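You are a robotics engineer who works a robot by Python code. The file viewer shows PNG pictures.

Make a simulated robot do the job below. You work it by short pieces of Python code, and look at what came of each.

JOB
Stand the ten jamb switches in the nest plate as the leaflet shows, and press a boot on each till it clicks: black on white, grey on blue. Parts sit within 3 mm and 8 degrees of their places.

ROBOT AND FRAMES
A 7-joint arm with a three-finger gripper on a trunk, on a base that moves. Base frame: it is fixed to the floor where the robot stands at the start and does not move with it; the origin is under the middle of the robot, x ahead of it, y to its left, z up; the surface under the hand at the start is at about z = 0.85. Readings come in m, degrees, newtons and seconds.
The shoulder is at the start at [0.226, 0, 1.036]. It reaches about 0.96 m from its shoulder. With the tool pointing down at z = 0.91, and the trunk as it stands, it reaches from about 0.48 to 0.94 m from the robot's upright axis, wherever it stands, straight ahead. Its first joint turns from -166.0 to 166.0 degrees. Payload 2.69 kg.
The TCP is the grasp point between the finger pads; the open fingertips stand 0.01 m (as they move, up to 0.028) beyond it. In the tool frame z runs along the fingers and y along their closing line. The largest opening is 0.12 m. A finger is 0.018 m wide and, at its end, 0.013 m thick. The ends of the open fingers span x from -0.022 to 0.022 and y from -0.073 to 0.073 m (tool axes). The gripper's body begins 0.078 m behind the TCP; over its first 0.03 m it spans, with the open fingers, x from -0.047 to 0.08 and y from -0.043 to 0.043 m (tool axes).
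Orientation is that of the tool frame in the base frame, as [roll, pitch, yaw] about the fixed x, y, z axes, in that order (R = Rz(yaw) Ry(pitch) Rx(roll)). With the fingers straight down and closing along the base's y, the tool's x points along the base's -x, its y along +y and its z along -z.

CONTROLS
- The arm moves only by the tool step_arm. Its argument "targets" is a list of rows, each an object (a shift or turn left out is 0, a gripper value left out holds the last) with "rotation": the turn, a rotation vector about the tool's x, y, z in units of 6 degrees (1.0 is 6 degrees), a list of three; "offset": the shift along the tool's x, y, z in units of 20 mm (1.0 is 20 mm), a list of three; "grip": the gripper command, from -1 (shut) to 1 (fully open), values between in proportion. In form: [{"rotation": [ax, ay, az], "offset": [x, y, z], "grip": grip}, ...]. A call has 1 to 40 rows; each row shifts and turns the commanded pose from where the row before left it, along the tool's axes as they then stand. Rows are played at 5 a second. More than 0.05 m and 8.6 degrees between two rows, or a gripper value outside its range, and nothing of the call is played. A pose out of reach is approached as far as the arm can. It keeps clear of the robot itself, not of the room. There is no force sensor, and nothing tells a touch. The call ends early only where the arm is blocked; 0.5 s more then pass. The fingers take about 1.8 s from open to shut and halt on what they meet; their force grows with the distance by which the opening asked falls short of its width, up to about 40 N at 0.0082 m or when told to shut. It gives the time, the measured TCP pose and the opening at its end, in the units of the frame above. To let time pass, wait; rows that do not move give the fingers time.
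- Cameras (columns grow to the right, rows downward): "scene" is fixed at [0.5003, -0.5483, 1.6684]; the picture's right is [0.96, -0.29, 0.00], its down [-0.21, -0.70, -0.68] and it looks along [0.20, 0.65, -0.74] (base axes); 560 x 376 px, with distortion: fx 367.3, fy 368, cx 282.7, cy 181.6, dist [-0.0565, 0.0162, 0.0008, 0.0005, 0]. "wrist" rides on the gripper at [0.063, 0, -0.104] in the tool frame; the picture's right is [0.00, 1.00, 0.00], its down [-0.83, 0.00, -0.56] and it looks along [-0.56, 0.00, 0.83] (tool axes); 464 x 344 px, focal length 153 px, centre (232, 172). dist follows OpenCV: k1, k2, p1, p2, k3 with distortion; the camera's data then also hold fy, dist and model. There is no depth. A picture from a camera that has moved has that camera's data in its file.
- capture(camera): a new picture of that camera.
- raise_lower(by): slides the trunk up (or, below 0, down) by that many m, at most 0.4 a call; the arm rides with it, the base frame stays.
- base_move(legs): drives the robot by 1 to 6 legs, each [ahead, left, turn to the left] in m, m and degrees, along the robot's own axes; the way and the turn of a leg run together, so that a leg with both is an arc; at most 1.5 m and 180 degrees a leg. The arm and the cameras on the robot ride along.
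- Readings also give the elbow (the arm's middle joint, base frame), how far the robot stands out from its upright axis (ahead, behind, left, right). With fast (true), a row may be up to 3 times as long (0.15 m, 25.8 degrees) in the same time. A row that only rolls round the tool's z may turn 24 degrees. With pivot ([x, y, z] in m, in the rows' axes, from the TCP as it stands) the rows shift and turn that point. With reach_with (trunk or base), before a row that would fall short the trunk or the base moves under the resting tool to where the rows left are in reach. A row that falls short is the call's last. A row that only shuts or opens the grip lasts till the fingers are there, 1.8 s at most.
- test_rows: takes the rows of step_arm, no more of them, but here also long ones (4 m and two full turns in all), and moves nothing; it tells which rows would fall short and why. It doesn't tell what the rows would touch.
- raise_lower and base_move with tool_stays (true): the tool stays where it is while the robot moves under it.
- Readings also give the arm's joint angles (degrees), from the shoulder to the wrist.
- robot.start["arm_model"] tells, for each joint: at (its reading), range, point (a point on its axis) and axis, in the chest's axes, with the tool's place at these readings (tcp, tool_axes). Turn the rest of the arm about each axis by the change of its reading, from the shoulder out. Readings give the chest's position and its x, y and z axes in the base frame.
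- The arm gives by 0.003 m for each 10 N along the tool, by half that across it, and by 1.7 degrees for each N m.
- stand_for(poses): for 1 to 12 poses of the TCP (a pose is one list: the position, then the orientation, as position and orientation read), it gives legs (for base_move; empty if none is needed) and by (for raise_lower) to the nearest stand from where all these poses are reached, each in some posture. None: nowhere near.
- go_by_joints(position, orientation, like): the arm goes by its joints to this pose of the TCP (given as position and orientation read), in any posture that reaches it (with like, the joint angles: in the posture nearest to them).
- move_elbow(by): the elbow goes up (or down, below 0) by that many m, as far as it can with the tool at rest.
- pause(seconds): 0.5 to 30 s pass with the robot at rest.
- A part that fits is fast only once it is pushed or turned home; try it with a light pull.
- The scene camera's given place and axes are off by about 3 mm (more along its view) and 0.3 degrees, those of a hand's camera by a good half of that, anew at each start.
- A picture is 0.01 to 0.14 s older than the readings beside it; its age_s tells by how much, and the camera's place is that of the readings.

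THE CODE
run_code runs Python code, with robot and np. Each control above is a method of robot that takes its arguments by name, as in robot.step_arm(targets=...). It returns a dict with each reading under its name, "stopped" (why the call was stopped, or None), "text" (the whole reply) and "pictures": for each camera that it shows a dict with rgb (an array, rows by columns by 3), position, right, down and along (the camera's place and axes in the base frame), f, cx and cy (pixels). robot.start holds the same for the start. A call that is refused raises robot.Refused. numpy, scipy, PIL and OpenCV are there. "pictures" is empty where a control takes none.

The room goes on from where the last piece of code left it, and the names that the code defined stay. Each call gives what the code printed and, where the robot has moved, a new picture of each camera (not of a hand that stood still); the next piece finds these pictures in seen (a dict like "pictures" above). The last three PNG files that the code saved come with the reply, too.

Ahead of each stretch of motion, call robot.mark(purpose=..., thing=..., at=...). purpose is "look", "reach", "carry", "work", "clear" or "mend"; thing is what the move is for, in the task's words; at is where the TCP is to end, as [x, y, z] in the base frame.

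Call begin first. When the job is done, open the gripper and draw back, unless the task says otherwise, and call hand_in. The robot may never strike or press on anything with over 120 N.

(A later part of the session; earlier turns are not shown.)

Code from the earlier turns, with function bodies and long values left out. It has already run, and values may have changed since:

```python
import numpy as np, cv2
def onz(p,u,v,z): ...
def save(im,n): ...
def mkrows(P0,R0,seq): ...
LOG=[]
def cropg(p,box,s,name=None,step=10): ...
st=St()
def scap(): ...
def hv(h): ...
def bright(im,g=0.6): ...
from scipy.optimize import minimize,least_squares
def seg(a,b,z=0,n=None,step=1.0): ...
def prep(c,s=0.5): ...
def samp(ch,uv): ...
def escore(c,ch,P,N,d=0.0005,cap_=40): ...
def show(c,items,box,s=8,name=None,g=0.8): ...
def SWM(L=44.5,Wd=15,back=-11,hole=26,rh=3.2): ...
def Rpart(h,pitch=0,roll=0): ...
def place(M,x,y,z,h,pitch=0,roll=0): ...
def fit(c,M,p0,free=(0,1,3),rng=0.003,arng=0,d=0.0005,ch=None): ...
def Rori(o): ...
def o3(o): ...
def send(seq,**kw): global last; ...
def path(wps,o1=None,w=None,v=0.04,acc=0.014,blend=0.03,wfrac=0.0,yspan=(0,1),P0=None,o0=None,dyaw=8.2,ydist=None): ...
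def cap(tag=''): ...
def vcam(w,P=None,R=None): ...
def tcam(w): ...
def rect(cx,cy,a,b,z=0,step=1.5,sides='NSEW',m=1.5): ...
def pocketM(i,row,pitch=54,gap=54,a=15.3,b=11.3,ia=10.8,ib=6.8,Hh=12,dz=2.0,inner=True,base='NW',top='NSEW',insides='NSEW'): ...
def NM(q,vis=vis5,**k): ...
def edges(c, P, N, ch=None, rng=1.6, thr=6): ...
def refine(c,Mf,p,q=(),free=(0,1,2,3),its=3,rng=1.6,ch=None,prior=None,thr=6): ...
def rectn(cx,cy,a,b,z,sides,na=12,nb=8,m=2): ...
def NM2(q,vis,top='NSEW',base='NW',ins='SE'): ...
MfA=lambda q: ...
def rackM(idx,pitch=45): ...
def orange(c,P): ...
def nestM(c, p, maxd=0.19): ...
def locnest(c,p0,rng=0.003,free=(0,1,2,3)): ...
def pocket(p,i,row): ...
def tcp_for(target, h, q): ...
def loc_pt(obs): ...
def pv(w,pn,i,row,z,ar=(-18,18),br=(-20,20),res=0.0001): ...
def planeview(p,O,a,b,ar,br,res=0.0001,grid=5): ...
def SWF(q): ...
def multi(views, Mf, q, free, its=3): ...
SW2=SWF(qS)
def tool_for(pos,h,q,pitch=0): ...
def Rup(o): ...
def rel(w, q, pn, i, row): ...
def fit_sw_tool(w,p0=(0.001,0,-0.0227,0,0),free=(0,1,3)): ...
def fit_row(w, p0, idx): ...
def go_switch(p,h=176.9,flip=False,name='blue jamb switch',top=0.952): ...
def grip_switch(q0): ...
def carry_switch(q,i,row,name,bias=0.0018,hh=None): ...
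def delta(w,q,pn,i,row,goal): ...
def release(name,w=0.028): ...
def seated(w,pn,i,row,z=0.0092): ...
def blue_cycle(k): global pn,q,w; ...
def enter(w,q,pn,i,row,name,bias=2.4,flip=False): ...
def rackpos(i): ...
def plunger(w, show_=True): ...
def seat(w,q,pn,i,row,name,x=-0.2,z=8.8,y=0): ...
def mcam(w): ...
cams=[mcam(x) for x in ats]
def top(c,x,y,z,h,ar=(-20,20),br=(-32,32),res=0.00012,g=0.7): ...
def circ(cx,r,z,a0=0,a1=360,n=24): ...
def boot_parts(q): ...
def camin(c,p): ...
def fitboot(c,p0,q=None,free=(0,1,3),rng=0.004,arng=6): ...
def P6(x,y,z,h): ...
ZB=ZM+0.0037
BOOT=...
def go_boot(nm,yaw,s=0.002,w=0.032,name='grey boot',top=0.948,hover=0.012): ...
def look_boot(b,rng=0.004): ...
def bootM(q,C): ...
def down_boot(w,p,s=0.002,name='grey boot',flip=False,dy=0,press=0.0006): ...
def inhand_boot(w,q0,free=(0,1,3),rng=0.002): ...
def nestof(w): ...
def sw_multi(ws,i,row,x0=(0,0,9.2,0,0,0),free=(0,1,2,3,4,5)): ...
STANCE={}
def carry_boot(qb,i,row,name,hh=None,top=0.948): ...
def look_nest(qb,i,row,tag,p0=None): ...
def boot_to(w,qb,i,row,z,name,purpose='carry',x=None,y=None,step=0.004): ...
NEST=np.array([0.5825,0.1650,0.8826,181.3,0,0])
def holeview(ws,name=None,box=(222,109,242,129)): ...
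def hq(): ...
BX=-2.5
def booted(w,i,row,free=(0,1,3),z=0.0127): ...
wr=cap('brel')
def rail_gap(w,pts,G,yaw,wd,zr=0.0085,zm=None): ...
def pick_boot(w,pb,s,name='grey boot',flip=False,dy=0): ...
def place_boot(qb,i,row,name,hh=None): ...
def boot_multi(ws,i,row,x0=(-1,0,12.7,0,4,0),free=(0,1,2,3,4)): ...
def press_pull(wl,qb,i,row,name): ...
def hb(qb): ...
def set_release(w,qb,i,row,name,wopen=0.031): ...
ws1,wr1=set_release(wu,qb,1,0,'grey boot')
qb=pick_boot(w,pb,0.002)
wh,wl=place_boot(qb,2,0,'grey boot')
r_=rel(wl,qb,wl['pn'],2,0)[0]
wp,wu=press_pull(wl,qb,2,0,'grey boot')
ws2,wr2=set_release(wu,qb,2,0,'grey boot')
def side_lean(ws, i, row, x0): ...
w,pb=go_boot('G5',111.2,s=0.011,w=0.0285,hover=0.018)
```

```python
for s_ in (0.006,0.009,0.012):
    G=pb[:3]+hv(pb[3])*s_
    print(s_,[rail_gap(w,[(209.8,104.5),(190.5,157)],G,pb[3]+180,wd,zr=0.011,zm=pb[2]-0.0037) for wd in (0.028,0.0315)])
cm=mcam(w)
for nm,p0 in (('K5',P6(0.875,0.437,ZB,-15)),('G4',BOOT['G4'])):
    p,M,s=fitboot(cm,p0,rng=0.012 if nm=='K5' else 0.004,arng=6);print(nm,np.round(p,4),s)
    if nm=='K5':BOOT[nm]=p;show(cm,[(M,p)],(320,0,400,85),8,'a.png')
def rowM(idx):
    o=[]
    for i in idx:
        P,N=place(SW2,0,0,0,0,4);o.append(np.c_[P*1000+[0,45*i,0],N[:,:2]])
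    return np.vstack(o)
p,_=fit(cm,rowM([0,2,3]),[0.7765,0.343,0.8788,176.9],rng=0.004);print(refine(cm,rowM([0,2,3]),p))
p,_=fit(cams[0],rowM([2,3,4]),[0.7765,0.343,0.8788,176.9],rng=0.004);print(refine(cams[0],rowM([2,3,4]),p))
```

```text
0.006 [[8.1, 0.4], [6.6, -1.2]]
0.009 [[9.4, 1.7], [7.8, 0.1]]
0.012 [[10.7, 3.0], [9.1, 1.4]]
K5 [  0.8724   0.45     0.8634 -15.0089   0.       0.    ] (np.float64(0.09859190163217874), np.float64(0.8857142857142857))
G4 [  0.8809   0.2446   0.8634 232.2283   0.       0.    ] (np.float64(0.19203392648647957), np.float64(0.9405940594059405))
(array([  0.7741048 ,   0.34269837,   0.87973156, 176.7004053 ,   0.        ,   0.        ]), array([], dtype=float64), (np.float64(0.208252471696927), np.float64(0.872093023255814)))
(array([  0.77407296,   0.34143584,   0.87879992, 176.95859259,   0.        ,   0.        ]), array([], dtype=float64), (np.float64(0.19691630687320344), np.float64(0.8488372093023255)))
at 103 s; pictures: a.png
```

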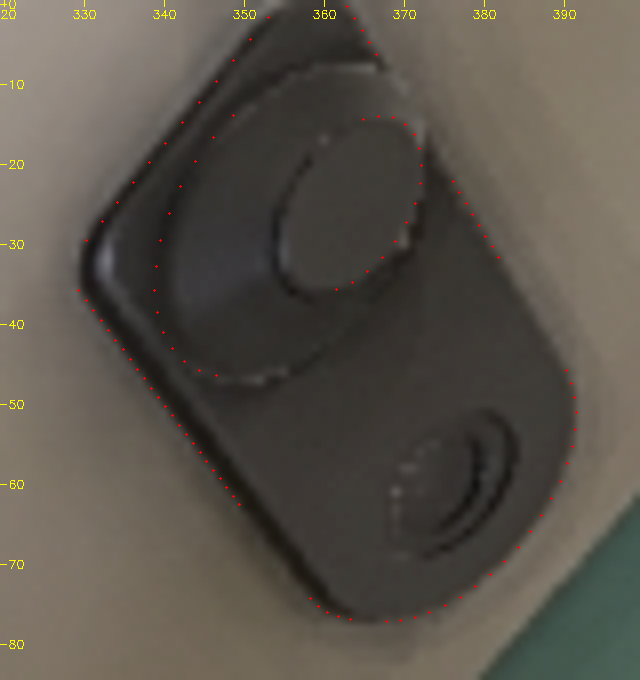

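```python
def pick_boot(w,pb,s,name='grey boot',flip=False,dy=0):
    down_boot(w,pb,s,name,flip,dy)
    w1,pb1=look_boot(pb,0.002)
    q0=np.r_[Rup(st.o).inv().apply(pb1[:3]-st.P),180*flip,0,0]
    ims=[show(tcam(w1),[],(190,90,275,200),8)]
    assert abs(q0[1])<0.0035 and -0.026<q0[2]<-0.0222,q0
    send([(st.P,st.o,0.0125)]);w2=cap('gripboot');qb,M=inhand_boot(w2,q0*[1,0,1,1,1,1]);ims.append(show(tcam(w2),[(M,qb)],(190,90,275,200),8))
    save(np.hstack(ims),'c.png');assert 0.020<last['width']<0.0245
    return qb
qb=pick_boot(w,pb,0.012,flip=True,dy=0.0013)
h=NEST[3];print(tool_for(pocket(NEST,4,0),h,qb))
wh,wl=place_boot(qb,4,0,'grey boot')
save(np.hstack([bright(cropg(x,(200,100,330,200),6),0.8) for x in (wh,wl)]),'a.png')
```

```text
t 103.9 cmd [0.8204 0.3365 0.8865] [111.3   0.    0. ] err mm [3.4 2.3 1.3] deg [-0.35  0.08  0.03] w 0.0315 j [21.9, 105.1, -94.1, 82.6, -74.5, 88.2, -51.4] 
boot [  0.8153   0.3466   0.8627 -68.7833   0.       0.    ] (np.float64(0.34513197592229655), np.float64(0.875)) free z [  0.8155   0.346    0.8618 -68.4883   0.       0.    ] in tool [ 11.22   1.06 -23.86]
t 104.9 cmd [0.8204 0.3365 0.8865] [111.3   0.    0. ] err mm [3.4 2.2 1.4] deg [-0.19 -0.07 -0.07] w 0.023 j [21.9, 105.1, -94.1, 82.7, -74.5, 88.2, -51.4] 
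in hand [ 11.61  -0.15 -23.86 180.25   0.     0.  ] (np.float64(0.3083468798986363), np.float64(0.8407079646017699))
(array([0.56612972, 0.37488281, 0.90645625]), array([1.04812847, 0.        , 0.        ]))
t 108.7 cmd [0.5686 0.375  0.932 ] [0.6 0.  0. ] err mm [3.4 0.6 1.7] deg [ 0.1   0.1  -0.13] w 0.023 j [27.3, 107.6, -76.9, 124.2, -68.1, 90.5, 98.4] 
in hand [ 11.6   -0.16 -23.86 178.75   0.     0.  ] (np.float64(0.29490057632251504), np.float64(0.7876106194690266))
nest [  0.5797   0.1637   0.8811 181.2419   0.       0.    ] (np.float64(0.10375556257573212), np.float64(0.8717105263157895)) 304 rel (array([-5.11, -1.2 , 27.04]), array([ 0.  ,  0.  , -0.36]))
t 109.8 cmd [0.5661 0.3734 0.9211] [0.6 0.  0. ] err mm [ 2.5 -0.1  0.6] deg [ 0.1   0.2  -0.07] w 0.023 j [27.5, 107.0, -78.1, 125.5, -69.2, 89.4, 99.0] 
in hand [ 11.6   -0.37 -23.86 178.78   0.     0.  ] (np.float64(0.3329000870925726), np.float64(0.7964601769911505))
nest [  0.5802   0.1635   0.8818 181.1623   0.       0.    ] (np.float64(0.19756726727932222), np.float64(0.9490445859872612)) 314 rel (array([-1.68,  0.1 , 15.43]), array([ 0.  ,  0.  , -0.34]))
at 110 s; pictures: scene, wrist, c.png, a.png
```

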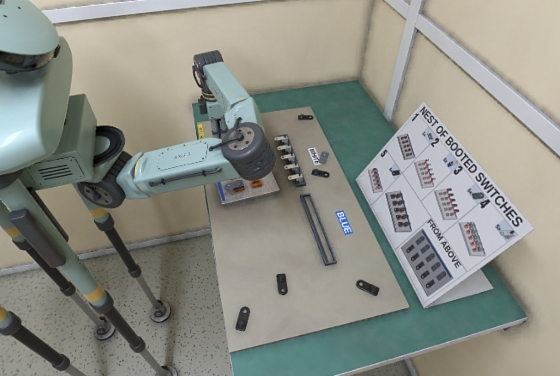

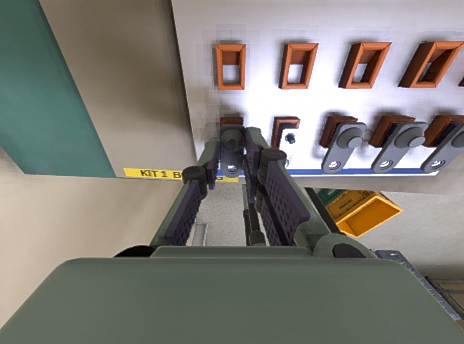

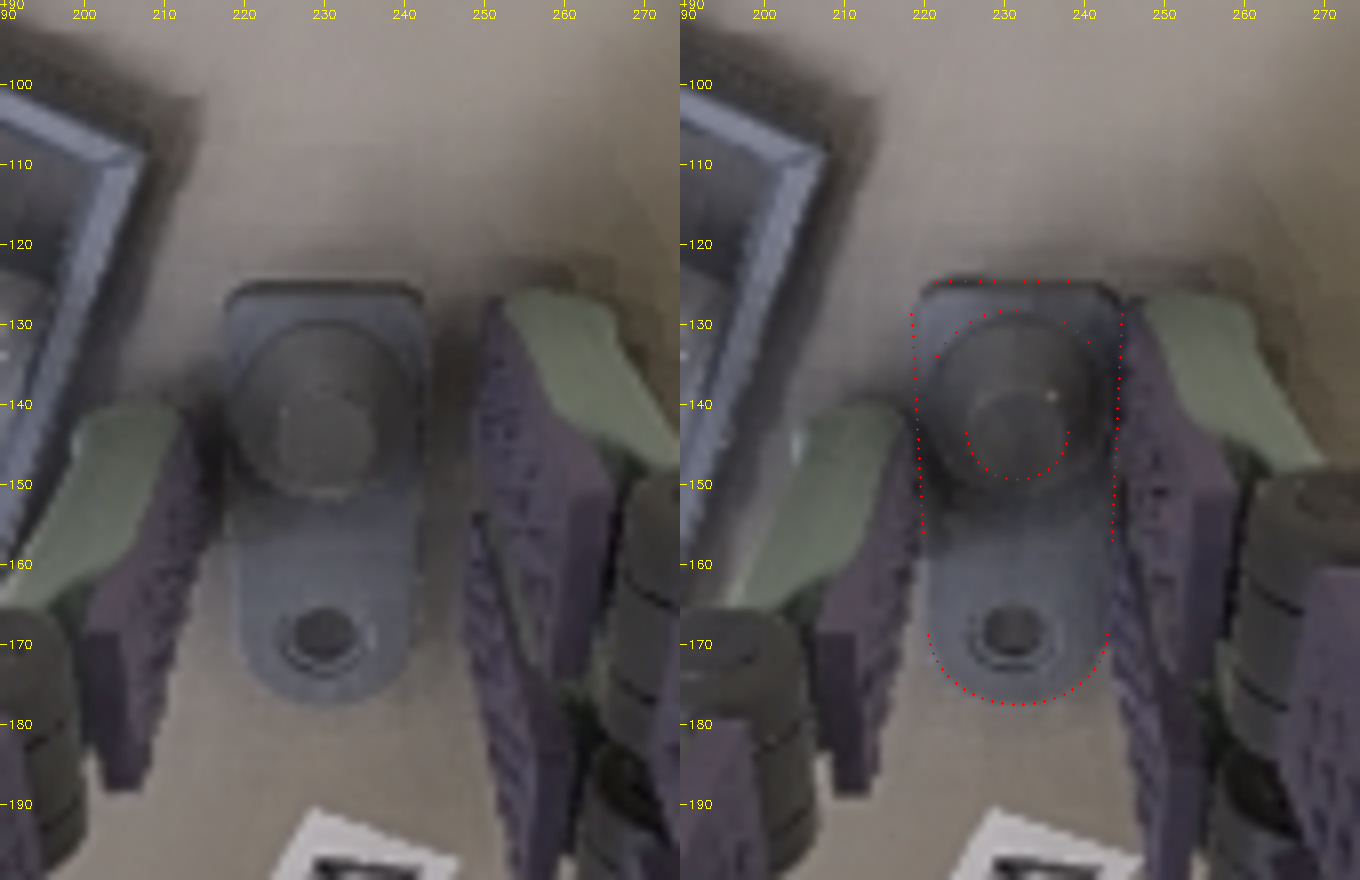

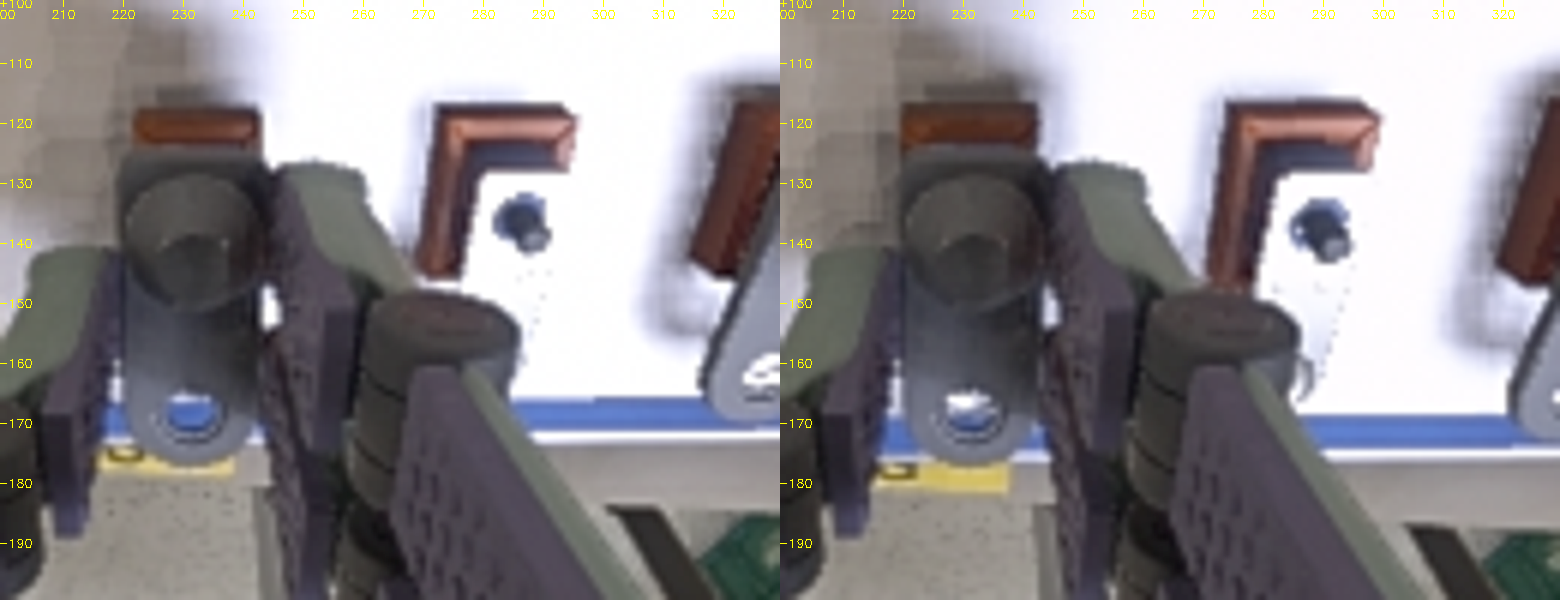

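```python
def holeview(ws,name=None,box=(222,109,242,129)):
    ims=[cv2.resize(bright(x['rgb'][box[1]:box[3],box[0]:box[2]],0.8),None,fx=18,fy=18,interpolation=cv2.INTER_CUBIC) for x in ws]
    ims2=[]
    for x in ws:
        a=x['rgb'][box[1]:box[3],box[0]:box[2]].astype(float);ref=np.median(a.reshape(-1,3),0)
        a=np.clip(128+(a/ref-1)*350,0,255).astype(np.uint8);ims2.append(cv2.resize(a,None,fx=18,fy=18,interpolation=cv2.INTER_CUBIC))
    im=np.vstack([np.hstack(ims),np.hstack(ims2)])
    if name: save(im,name)
wp,wu=press_pull(wl,qb,4,0,'grey boot')
```

```text
t 111.0 cmd [0.5669 0.3732 0.9115] [0.5 0.  0. ] err mm [ 1.9  0.  10.2] deg [ 0.01 -0.5   0.21] w 0.023 j [27.5, 107.1, -78.4, 125.8, -70.0, 89.1, 99.2] 
in hand [ 11.48  -0.33 -23.86 177.81   0.     0.  ] (np.float64(0.27999308844015686), np.float64(0.8053097345132744))
nest [  0.5798   0.1632   0.8732 181.1363   0.       0.    ] (np.float64(0.20865039665360047), np.float64(0.907051282051282)) 312 rel (array([-2.85,  0.12, 14.46]), array([ 0. ,  0. , -0.4]))
Traceback (most recent call last):
  File "code60", line 10, in <module>
    wp,wu=press_pull(wl,qb,4,0,'grey boot')
          ~~~~~~~~~~^^^^^^^^^^^^^^^^^^^^^^^
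  File "code53", line 19, in press_pull
    assert r_[2]<13.6,r_
           ^^^^^^^^^^
AssertionError: [-2.85  0.12 14.46]
at 111 s; pictures: scene, wrist
```

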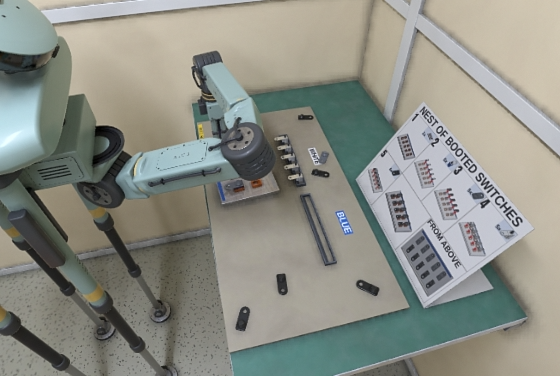

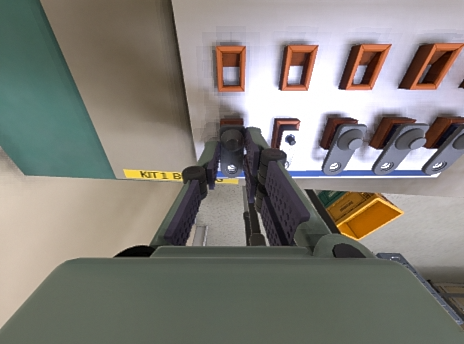

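```python
wp=LOG[-1]
def rel6(w,q,i,row):
    c=vcam(w);pn=nestof(w);M=nestM(c,pn);p,_,s=refine(c,M,pn,free=(0,1,2,3,4,5),rng=1.2)
    Rn=Rpart(*p[3:6])*Rpart(180*row);R=Rup(w['o']);P=w['cmdP']+R.apply(q[:3])
    return np.round(Rn.inv().apply(P-pocket(p,i,row))*1000,2),np.round((Rn.inv()*R*Rpart(*q[3:6])).as_euler('xyz',degrees=True),2)
for x in (wh,wl,wp): print(x['tag'],rel6(x,qb,4,0))
prs=[x for x in LOG if x.get('tag')=='bpress']
for x,i in zip(prs[:3],range(3)): print(i,rel6(x,np.r_[x['qb']],i,0))
holeview([wh,wl,wp],'b.png',hb(qb))
save(np.hstack([bright(cropg(x,(205,105,260,190),9),0.7) for x in (wl,wp)]),'a.png')
```

```text
bhover (array([-5.32, -1.22, 27.71]), array([-0.19, -0.18, -0.41]))
blow (array([-1.77,  0.06, 16.05]), array([-0.17, -0.18, -0.36]))
bpress (array([-2.68,  0.02, 15.25]), array([-0.39,  0.47, -0.36]))
0 (array([-2.65, -0.34, 13.13]), array([ 0.19, -0.07,  0.7 ]))
1 (array([-2.18, -0.35, 13.05]), array([0.43, 0.21, 0.76]))
2 (array([-2.61, -0.04, 13.28]), array([-0.12, -0.03,  0.14]))
at 111 s; pictures: b.png, a.png
```

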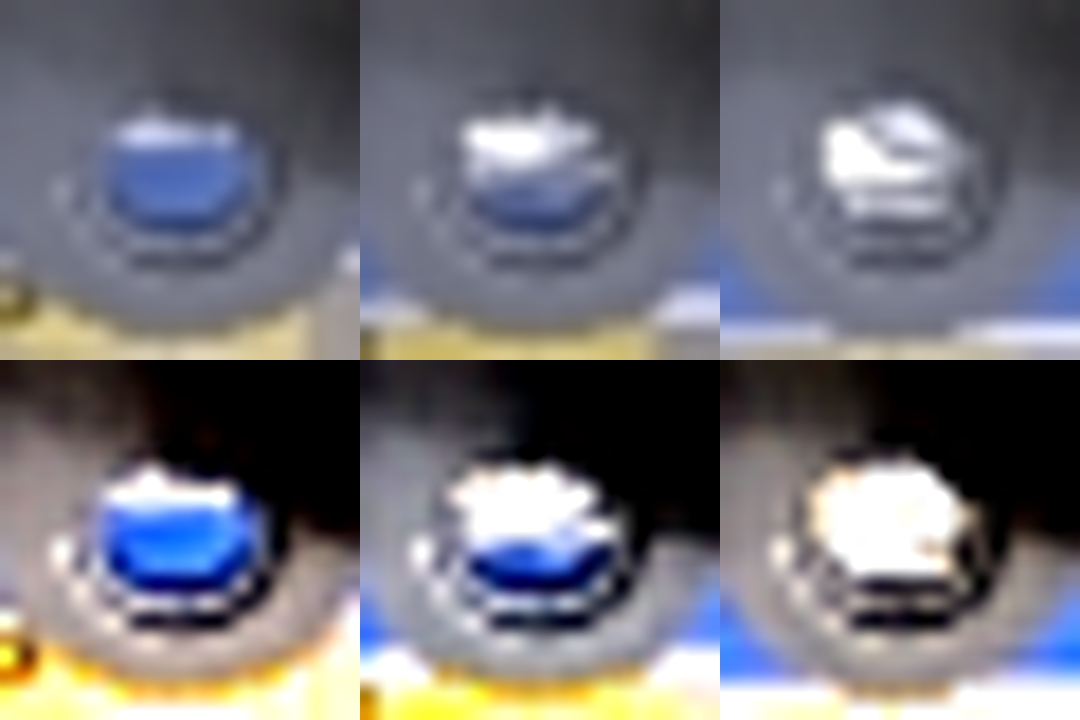

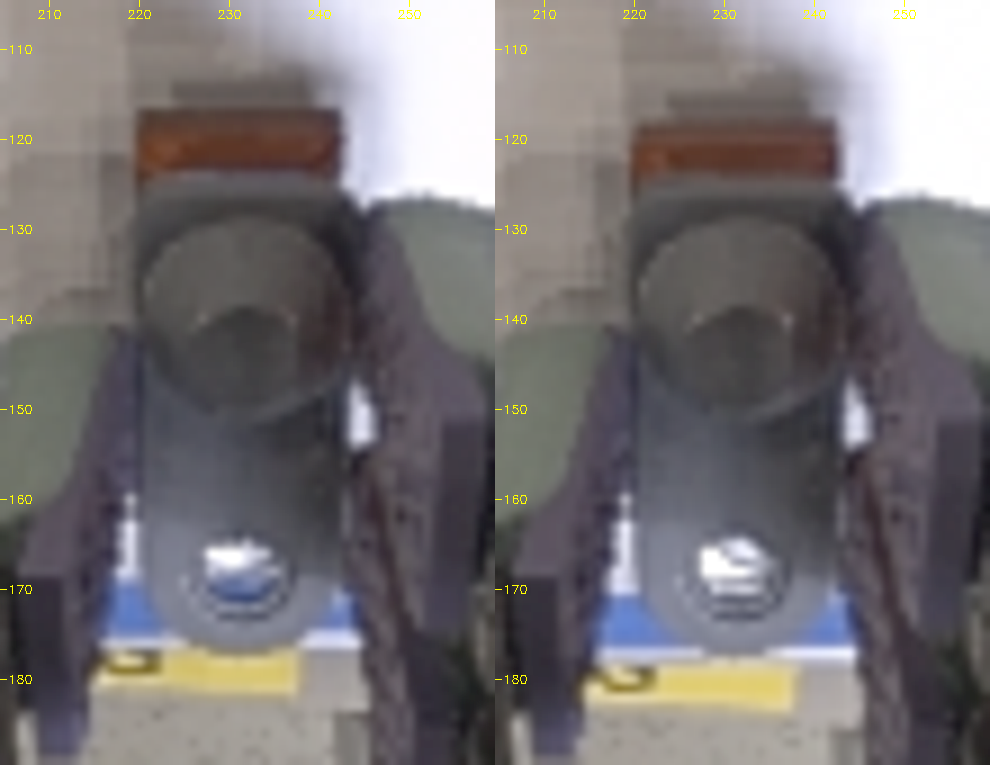

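```python
bv=[x for x in LOG if x.get('tag') in ('bhover','blow','bpull','brel') and abs(x['o'][0]-181)<5 and x['cmdP'][1]>0.2]
rl=[x for x in LOG if x.get('tag')=='rel'][-1]
for z0 in (9,11): 
    print(4,sw_multi(bv+[rl],4,0,x0=(0,0.3,z0,0,0,0),free=(0,1,2,3,4)))
    print(3,sw_multi(bv+[rl],3,0,x0=(0,0.3,z0,0,0,0),free=(0,1,2,3,4)))
x=[x for x in bv if x['tag']=='brel'][0]
save(np.vstack([bright(cropg(x,(330,105,440,170),12),0.7),bright(cropg(bv[-1],(270,105,380,170),12),0.7)]),'a.png')
```

```text
4 [ 0.34  1.08  9.64 -0.1  -0.09  0.  ]
3 [ 1.77  0.51  9.18 -0.36  5.4   0.  ]
4 [ 0.37  1.55 10.21 -0.94  0.94  0.  ]
3 [ 1.77  0.49  9.17 -0.31  5.35  0.  ]
at 111 s; pictures: a.png
```

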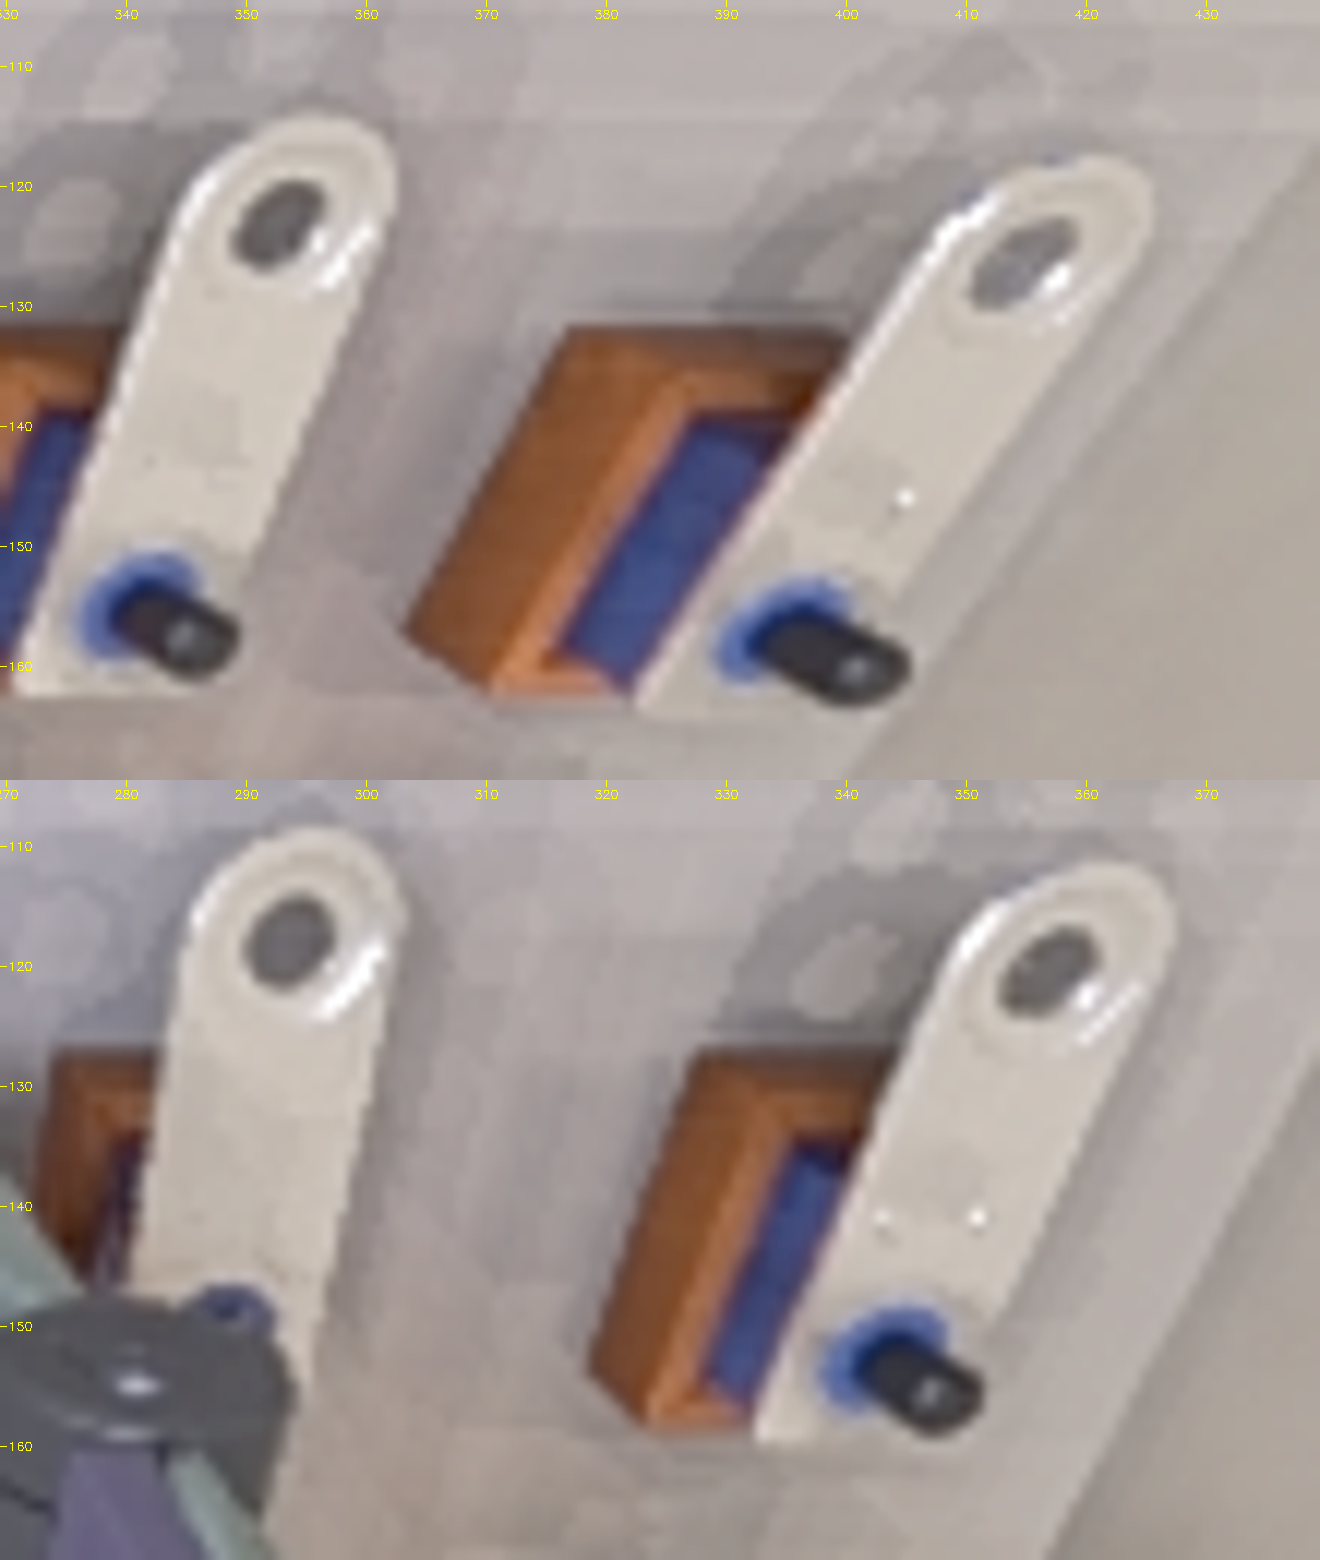

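```python
T=st.P+[0,0,0.0087+0.0042]
robot.mark(purpose='work',thing='grey boot',at=T.tolist())
send([(st.P+(T-st.P)*f,st.o,None) for f in (0.45,0.8,1)])
wu=look_nest(qb,4,0,'bpull');print(rel6(wu,qb,4,0))
holeview([wl,wp,wu],'b.png',hb(qb))
save(np.hstack([bright(cropg(x,(205,105,260,190),9),0.7) for x in (wl,wp,wu)]),'a.png')
```

```text
t 111.9 cmd [0.5669 0.3732 0.9244] [0.5 0.  0. ] err mm [2.3 0.6 0.9] deg [0.1  0.1  0.21] w 0.023 j [27.4, 107.4, -77.8, 125.0, -68.8, 89.6, 98.7] 
in hand [ 11.44  -0.3  -23.86 178.67   0.     0.  ] (np.float64(0.2482824745731564), np.float64(0.7610619469026548))
nest [  0.579    0.1623   0.8816 181.0877   0.       0.    ] (np.float64(0.20036188514347808), np.float64(0.912621359223301)) 309 rel (array([-3.44, -0.75, 18.89]), array([ 0.  ,  0.  , -0.35]))
(array([-3.6 , -0.82, 19.53]), array([-0.19, -0.12, -0.4 ]))
at 112 s; pictures: scene, wrist, b.png, a.png
```

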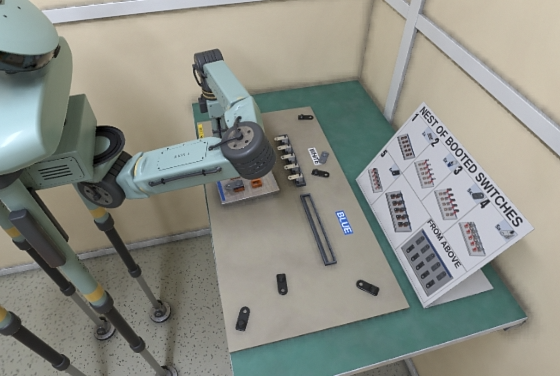

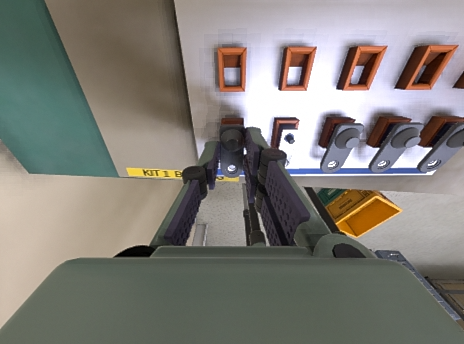

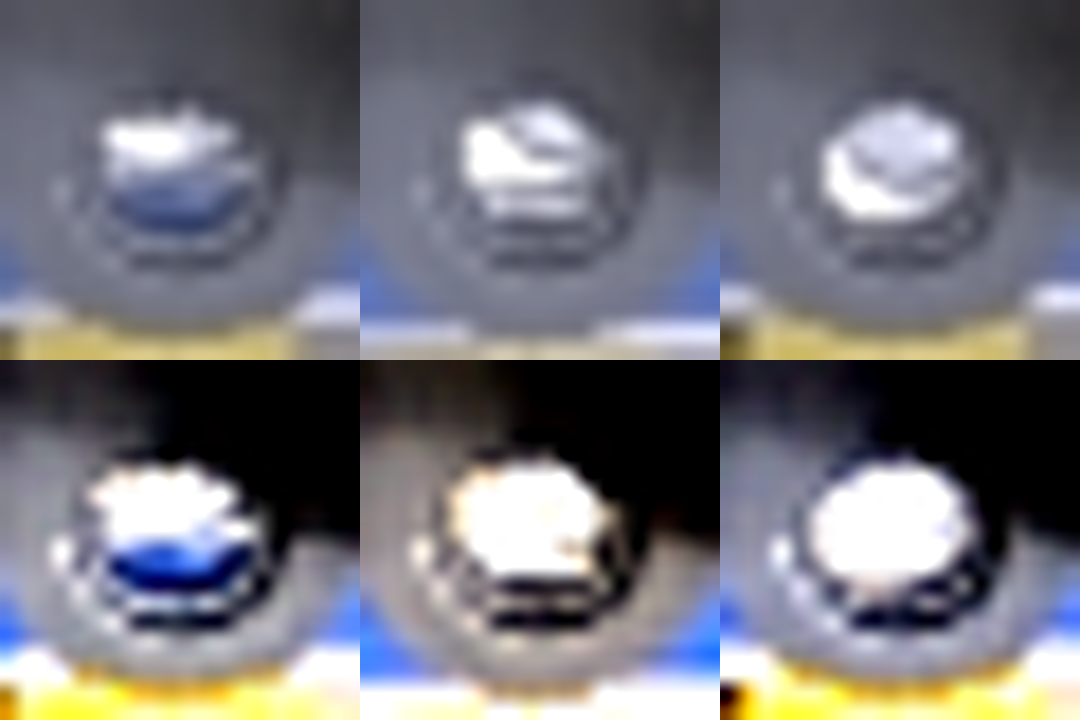

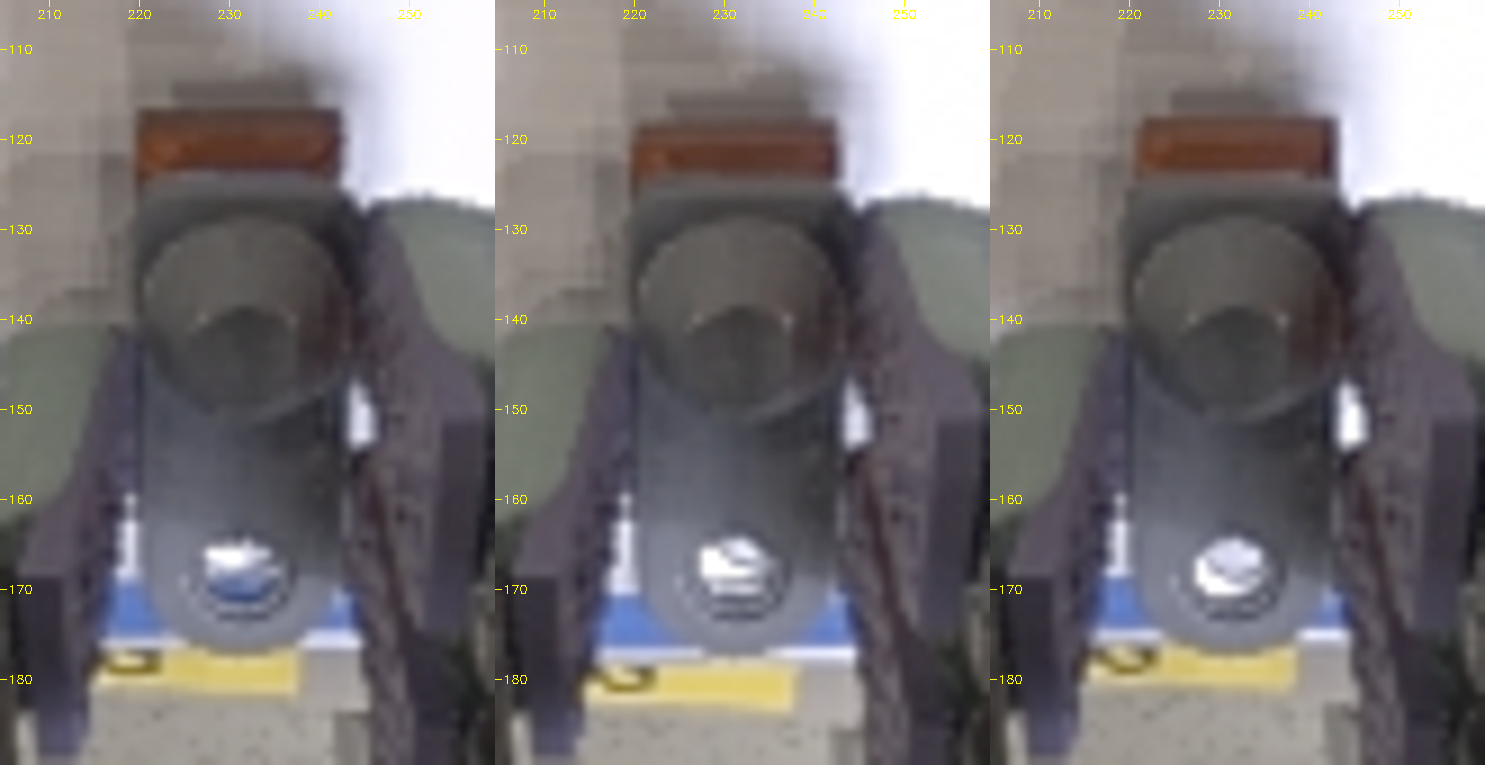

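```python
d,e=delta(wu,qb,wu['pn'],4,0,(BX-0.3,0,8.0));T=st.P+d
robot.mark(purpose='work',thing='grey boot',at=T.tolist())
send([(st.P+d*[1,1,0.1],st.o,None),(st.P+d*[1,1,0.45],st.o,None),(st.P+d*[1,1,0.8],st.o,None),(T,st.o,None)])
ws4=look_nest(qb,4,0,'bset');print(rel6(ws4,qb,4,0))
holeview([wp,wu,ws4],'b.png',hb(qb))
```

```text
t 112.9 cmd [0.5663 0.3724 0.9135] [0.5 0.  0. ] err mm [3.3 1.2 5.3] deg [ 0.   -0.3   0.11] w 0.023 j [27.5, 107.1, -78.7, 125.7, -69.9, 89.0, 99.1] 
in hand [ 11.4   -0.49 -23.86 178.35   0.     0.  ] (np.float64(0.310580604465743), np.float64(0.7964601769911505))
nest [  0.5791   0.1625   0.8764 181.2241   0.       0.    ] (np.float64(0.1878558978822411), np.float64(0.8833333333333333)) 300 rel (array([-3.25,  0.15, 13.19]), array([ 0.  ,  0.  , -0.48]))
(array([-3.19,  0.07, 13.75]), array([-0.22,  0.17, -0.47]))
at 113 s; pictures: scene, wrist, b.png
```

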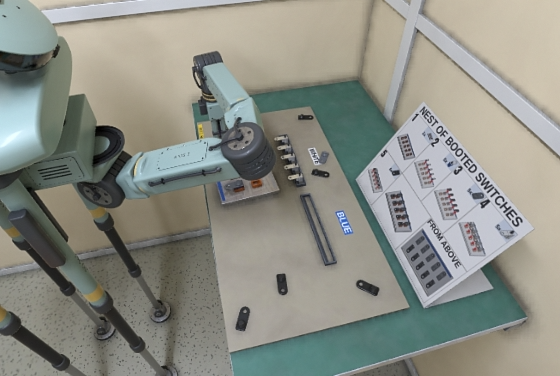

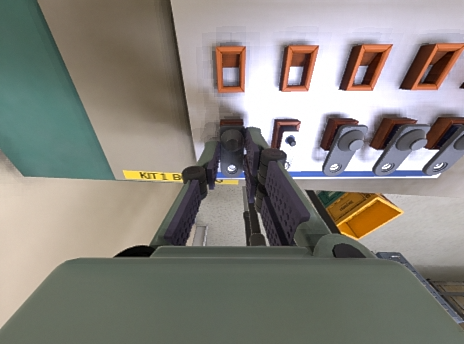

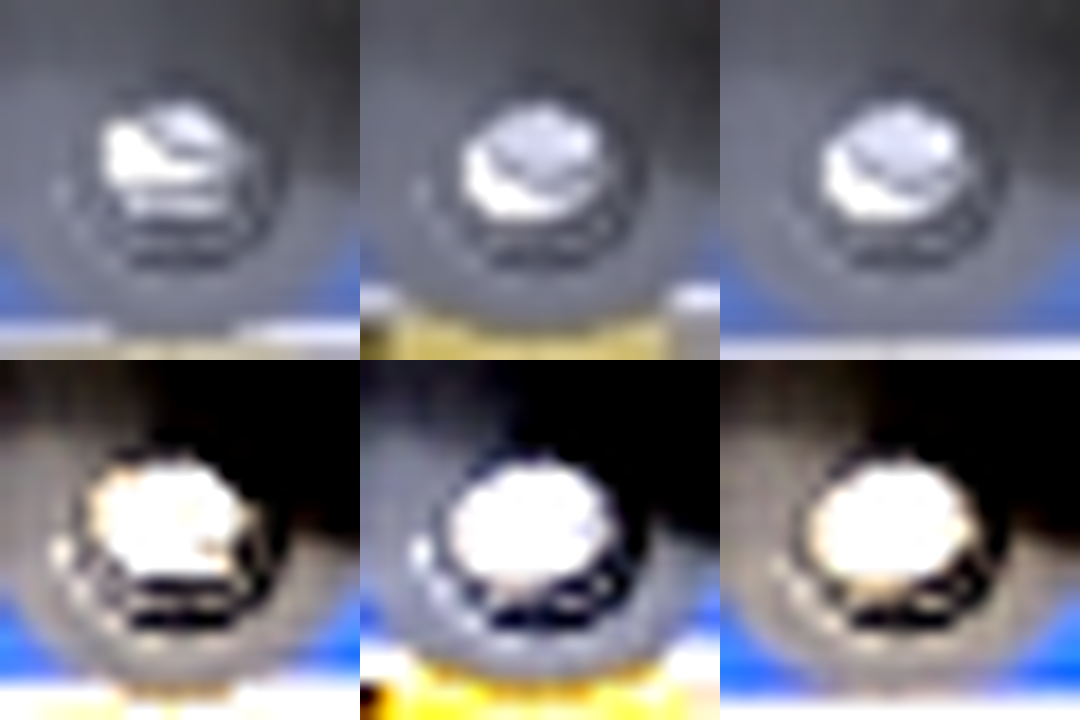

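```python
robot.mark(purpose='clear',thing='grey boot',at=(st.P+[0,0,0.004]).tolist())
send([(st.P+[0,0,0.004],st.o,None),(st.P+[0,0,0.004],st.o,0.032)])
wr4=cap('brel');print(boot_multi([wr4],4,0,x0=(-1.5,0,12.8,0,4,0),free=(0,1,3,4)))
save(bright(cropg(wr4,(205,105,464,190),6),0.7),'b.png')
ERR=np.array([0.0022,0.001,0.0005])
BOOT['G4']=P6(0.881,0.2442,ZB,232.8)
w,pb=go_boot('G4',52.8,s=0.002,w=0.032)
```

```text
t 113.6 cmd [0.5663 0.3724 0.9175] [0.5 0.  0. ] err mm [ 0.6 -0.8  2. ] deg [-0.    0.2   0.21] w 0.0324 j [27.7, 107.0, -78.6, 125.8, -69.5, 88.9, 99.0] 
[-3.39  0.38 12.8  -0.83  0.71  0.  ]
t 116.6 cmd [0.8776 0.2416 0.8992] [52.8  0.   0. ] err mm [2.4 0.6 1.2] deg [-0.28 -0.04  0.  ] w 0.0324 j [27.4, 98.5, -86.0, 73.3, -83.2, 96.5, -6.3] 
boot [  0.8788   0.2425   0.8626 229.1295   0.       0.    ] (np.float64(0.27810473480316505), np.float64(0.9026548672566371)) free z [  0.8784   0.242    0.8614 228.7583   0.       0.    ] in tool [  1.38  -0.41 -36.63]
at 117 s; pictures: scene, wrist, b.png, a.png
```

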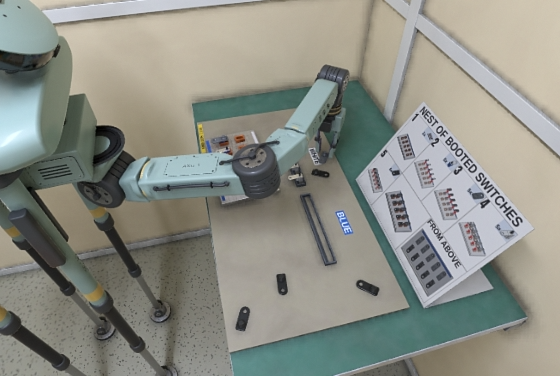

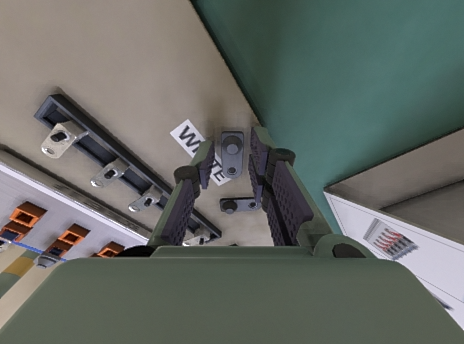

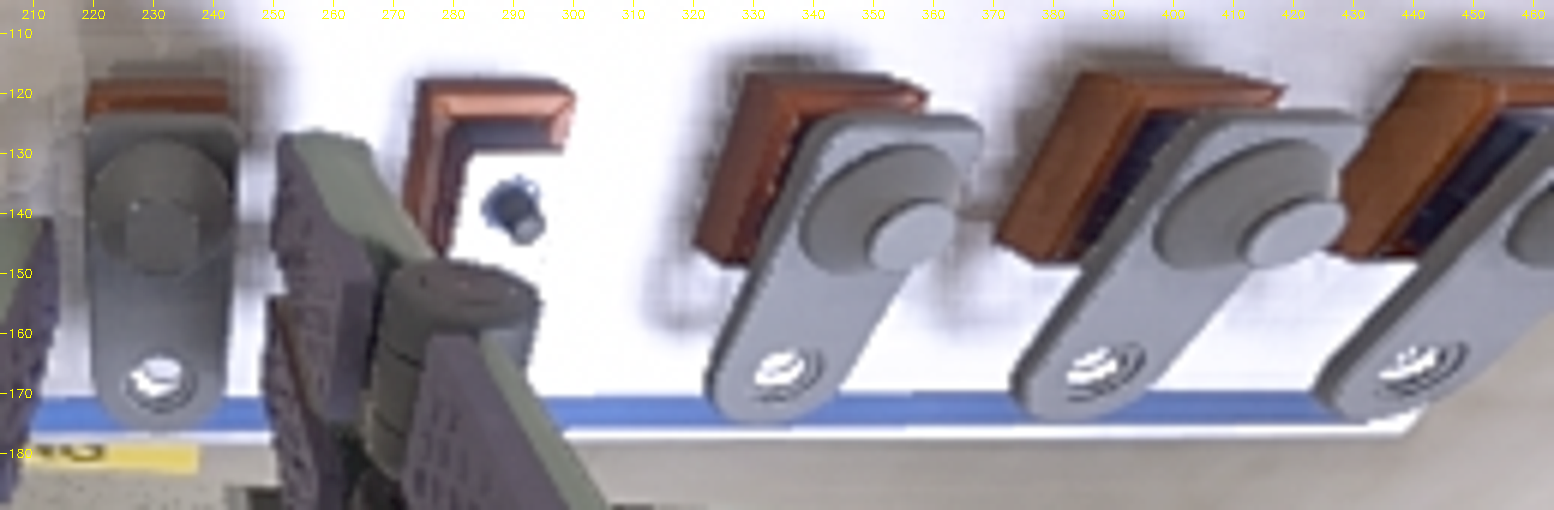

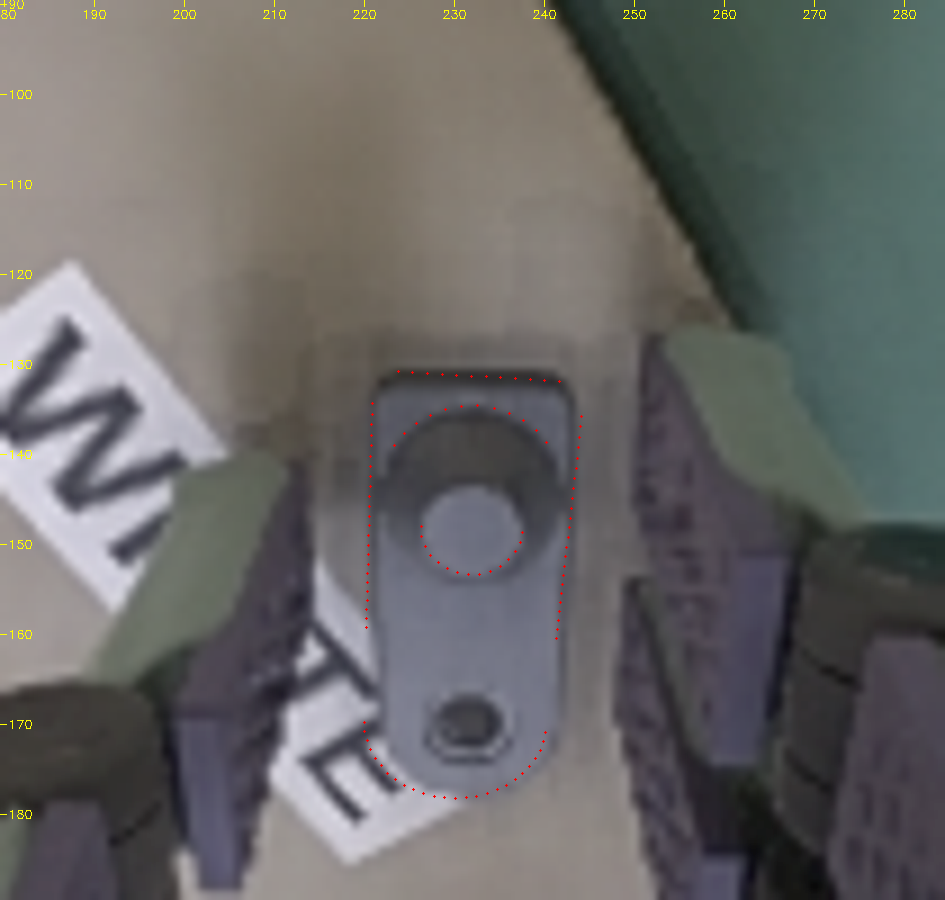

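```python
pb[3]=231.8
qb=pick_boot(w,pb,0.001,flip=True)
qb[3]=180;qb[1]=-0.00015
STANCE[(3,0)]=np.array([1.6,0.4,9.2,0,5,0])
wh,wl=place_boot(qb,3,0,'grey boot')
r_=rel(wl,qb,wl['pn'],3,0)[0];assert abs(r_[0]-BX)<2.4 and abs(r_[1])<1.8,r_
def press_pull(wl,qb,i,row,name):
    boot_to(wl,qb,i,row,6.2,name,purpose='work',step=0.003)
    wp=look_nest(qb,i,row,'bpress');r_=rel(wp,qb,wp['pn'],i,row)[0];print(rel6(wp,qb,i,row))
    assert r_[2]<15.2,r_
    T=st.P+[0,0,(12.9-6.2+4.2)/1000]
    robot.mark(purpose='work',thing=name,at=T.tolist())
    send([(st.P+(T-st.P)*f,st.o,None) for f in (0.45,0.8,1)])
    wu=look_nest(qb,i,row,'bpull')
    holeview([wl,wp,wu],'b.png',hb(qb))
    save(np.hstack([bright(cropg(x,(205,95,260,200),8),0.8) for x in (wl,wp,wu)]),'a.png')
    return wp,wu
wp,wu=press_pull(wl,qb,3,0,'grey boot')
```

```text
t 117.7 cmd [0.8781 0.2417 0.8863] [51.8  0.   0. ] err mm [1.6 1.7 1.5] deg [-0.34 -0.11  0.  ] w 0.0324 j [27.6, 97.5, -86.7, 73.9, -83.9, 95.4, -5.0] 
boot [  0.8793   0.2416   0.8625 229.3513   0.       0.    ] (np.float64(0.2055782548366063), np.float64(0.8508771929824561)) free z [  0.8788   0.2411   0.8615 229.3596   0.       0.    ] in tool [  0.68  -0.96 -23.78]
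t 118.7 cmd [0.8781 0.2417 0.8863] [51.8  0.   0. ] err mm [1.5 1.3 1.6] deg [-0.34 -0.11  0.  ] w 0.0232 j [27.6, 97.5, -86.7, 74.0, -83.9, 95.4, -5.0] 
in hand [  0.86  -0.01 -23.78 179.36   0.     0.  ] (np.float64(0.27213614906657374), np.float64(0.8596491228070176))
t 121.5 cmd [0.5806 0.3226 0.9319] [1.3 0.  0. ] err mm [2.5 1.7 1.1] deg [-0.21  0.3   0.1 ] w 0.0232 j [36.8, 106.9, -75.0, 127.7, -67.4, 91.3, 92.0] 
in hand [  1.24   0.13 -23.78 179.93   0.     0.  ] (np.float64(0.18708090491954654), np.float64(0.8070175438596491))
nest [  0.5805   0.164    0.881  181.2066   0.       0.    ] (np.float64(0.19235760515231073), np.float64(0.9103260869565217)) 368 rel (array([-4.26, -0.99, 27.11]), array([0.  , 0.  , 0.09]))
t 122.6 cmd [0.5781 0.3214 0.921 ] [1.2 0.  0. ] err mm [1.8 0.4 1.3] deg [-0.3   0.09 -0.31] w 0.0232 j [36.9, 106.4, -76.3, 128.8, -68.7, 90.1, 92.9] 
in hand [  1.22   0.13 -23.78 179.95   0.     0.  ] (np.float64(0.20448895299678788), np.float64(0.7894736842105263))
nest [  0.5809   0.1633   0.8816 181.4683   0.       0.    ] (np.float64(0.19578633278394994), np.float64(0.968)) 375 rel (array([-2.11, -0.44, 15.63]), array([ 0.  ,  0.  , -0.26]))
t 123.7 cmd [0.5785 0.3207 0.9115] [1.5 0.  0. ] err mm [2.3 3.2 8.1] deg [ 0.01 -0.4  -0.07] w 0.0232 j [37.0, 106.2, -76.7, 129.2, -69.4, 89.7, 92.6] 
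in hand [  1.88   0.15 -23.78 180.2    0.     0.  ] (np.float64(0.21961825600860174), np.float64(0.7982456140350878))
nest [  0.5804   0.1628   0.8747 181.3944   0.       0.    ] (np.float64(0.19767008947563547), np.float64(0.9328165374677002)) 387 rel (array([-2.78, -0.27, 13.07]), array([0.  , 0.  , 0.08]))
(array([-2.72, -0.25, 12.93]), array([-0.03,  0.25,  0.09]))
t 124.6 cmd [0.5785 0.3207 0.9224] [1.5 0.  0. ] err mm [ 2.6 -0.4  0.3] deg [-0.09 -0.2  -0.07] w 0.0232 j [37.2, 106.4, -76.2, 128.9, -68.7, 90.1, 92.3] 
in hand [  1.19   0.17 -23.78 180.34   0.     0.  ] (np.float64(0.23555008333775143), np.float64(0.7807017543859649))
nest [  0.58     0.1636   0.8823 181.2544   0.       0.    ] (np.float64(0.18581094530603184), np.float64(0.9501312335958005)) 381 rel (array([-2.74,  0.58, 16.36]), array([0.  , 0.  , 0.22]))
at 125 s; pictures: scene, wrist, c.png, b.png, a.png
```

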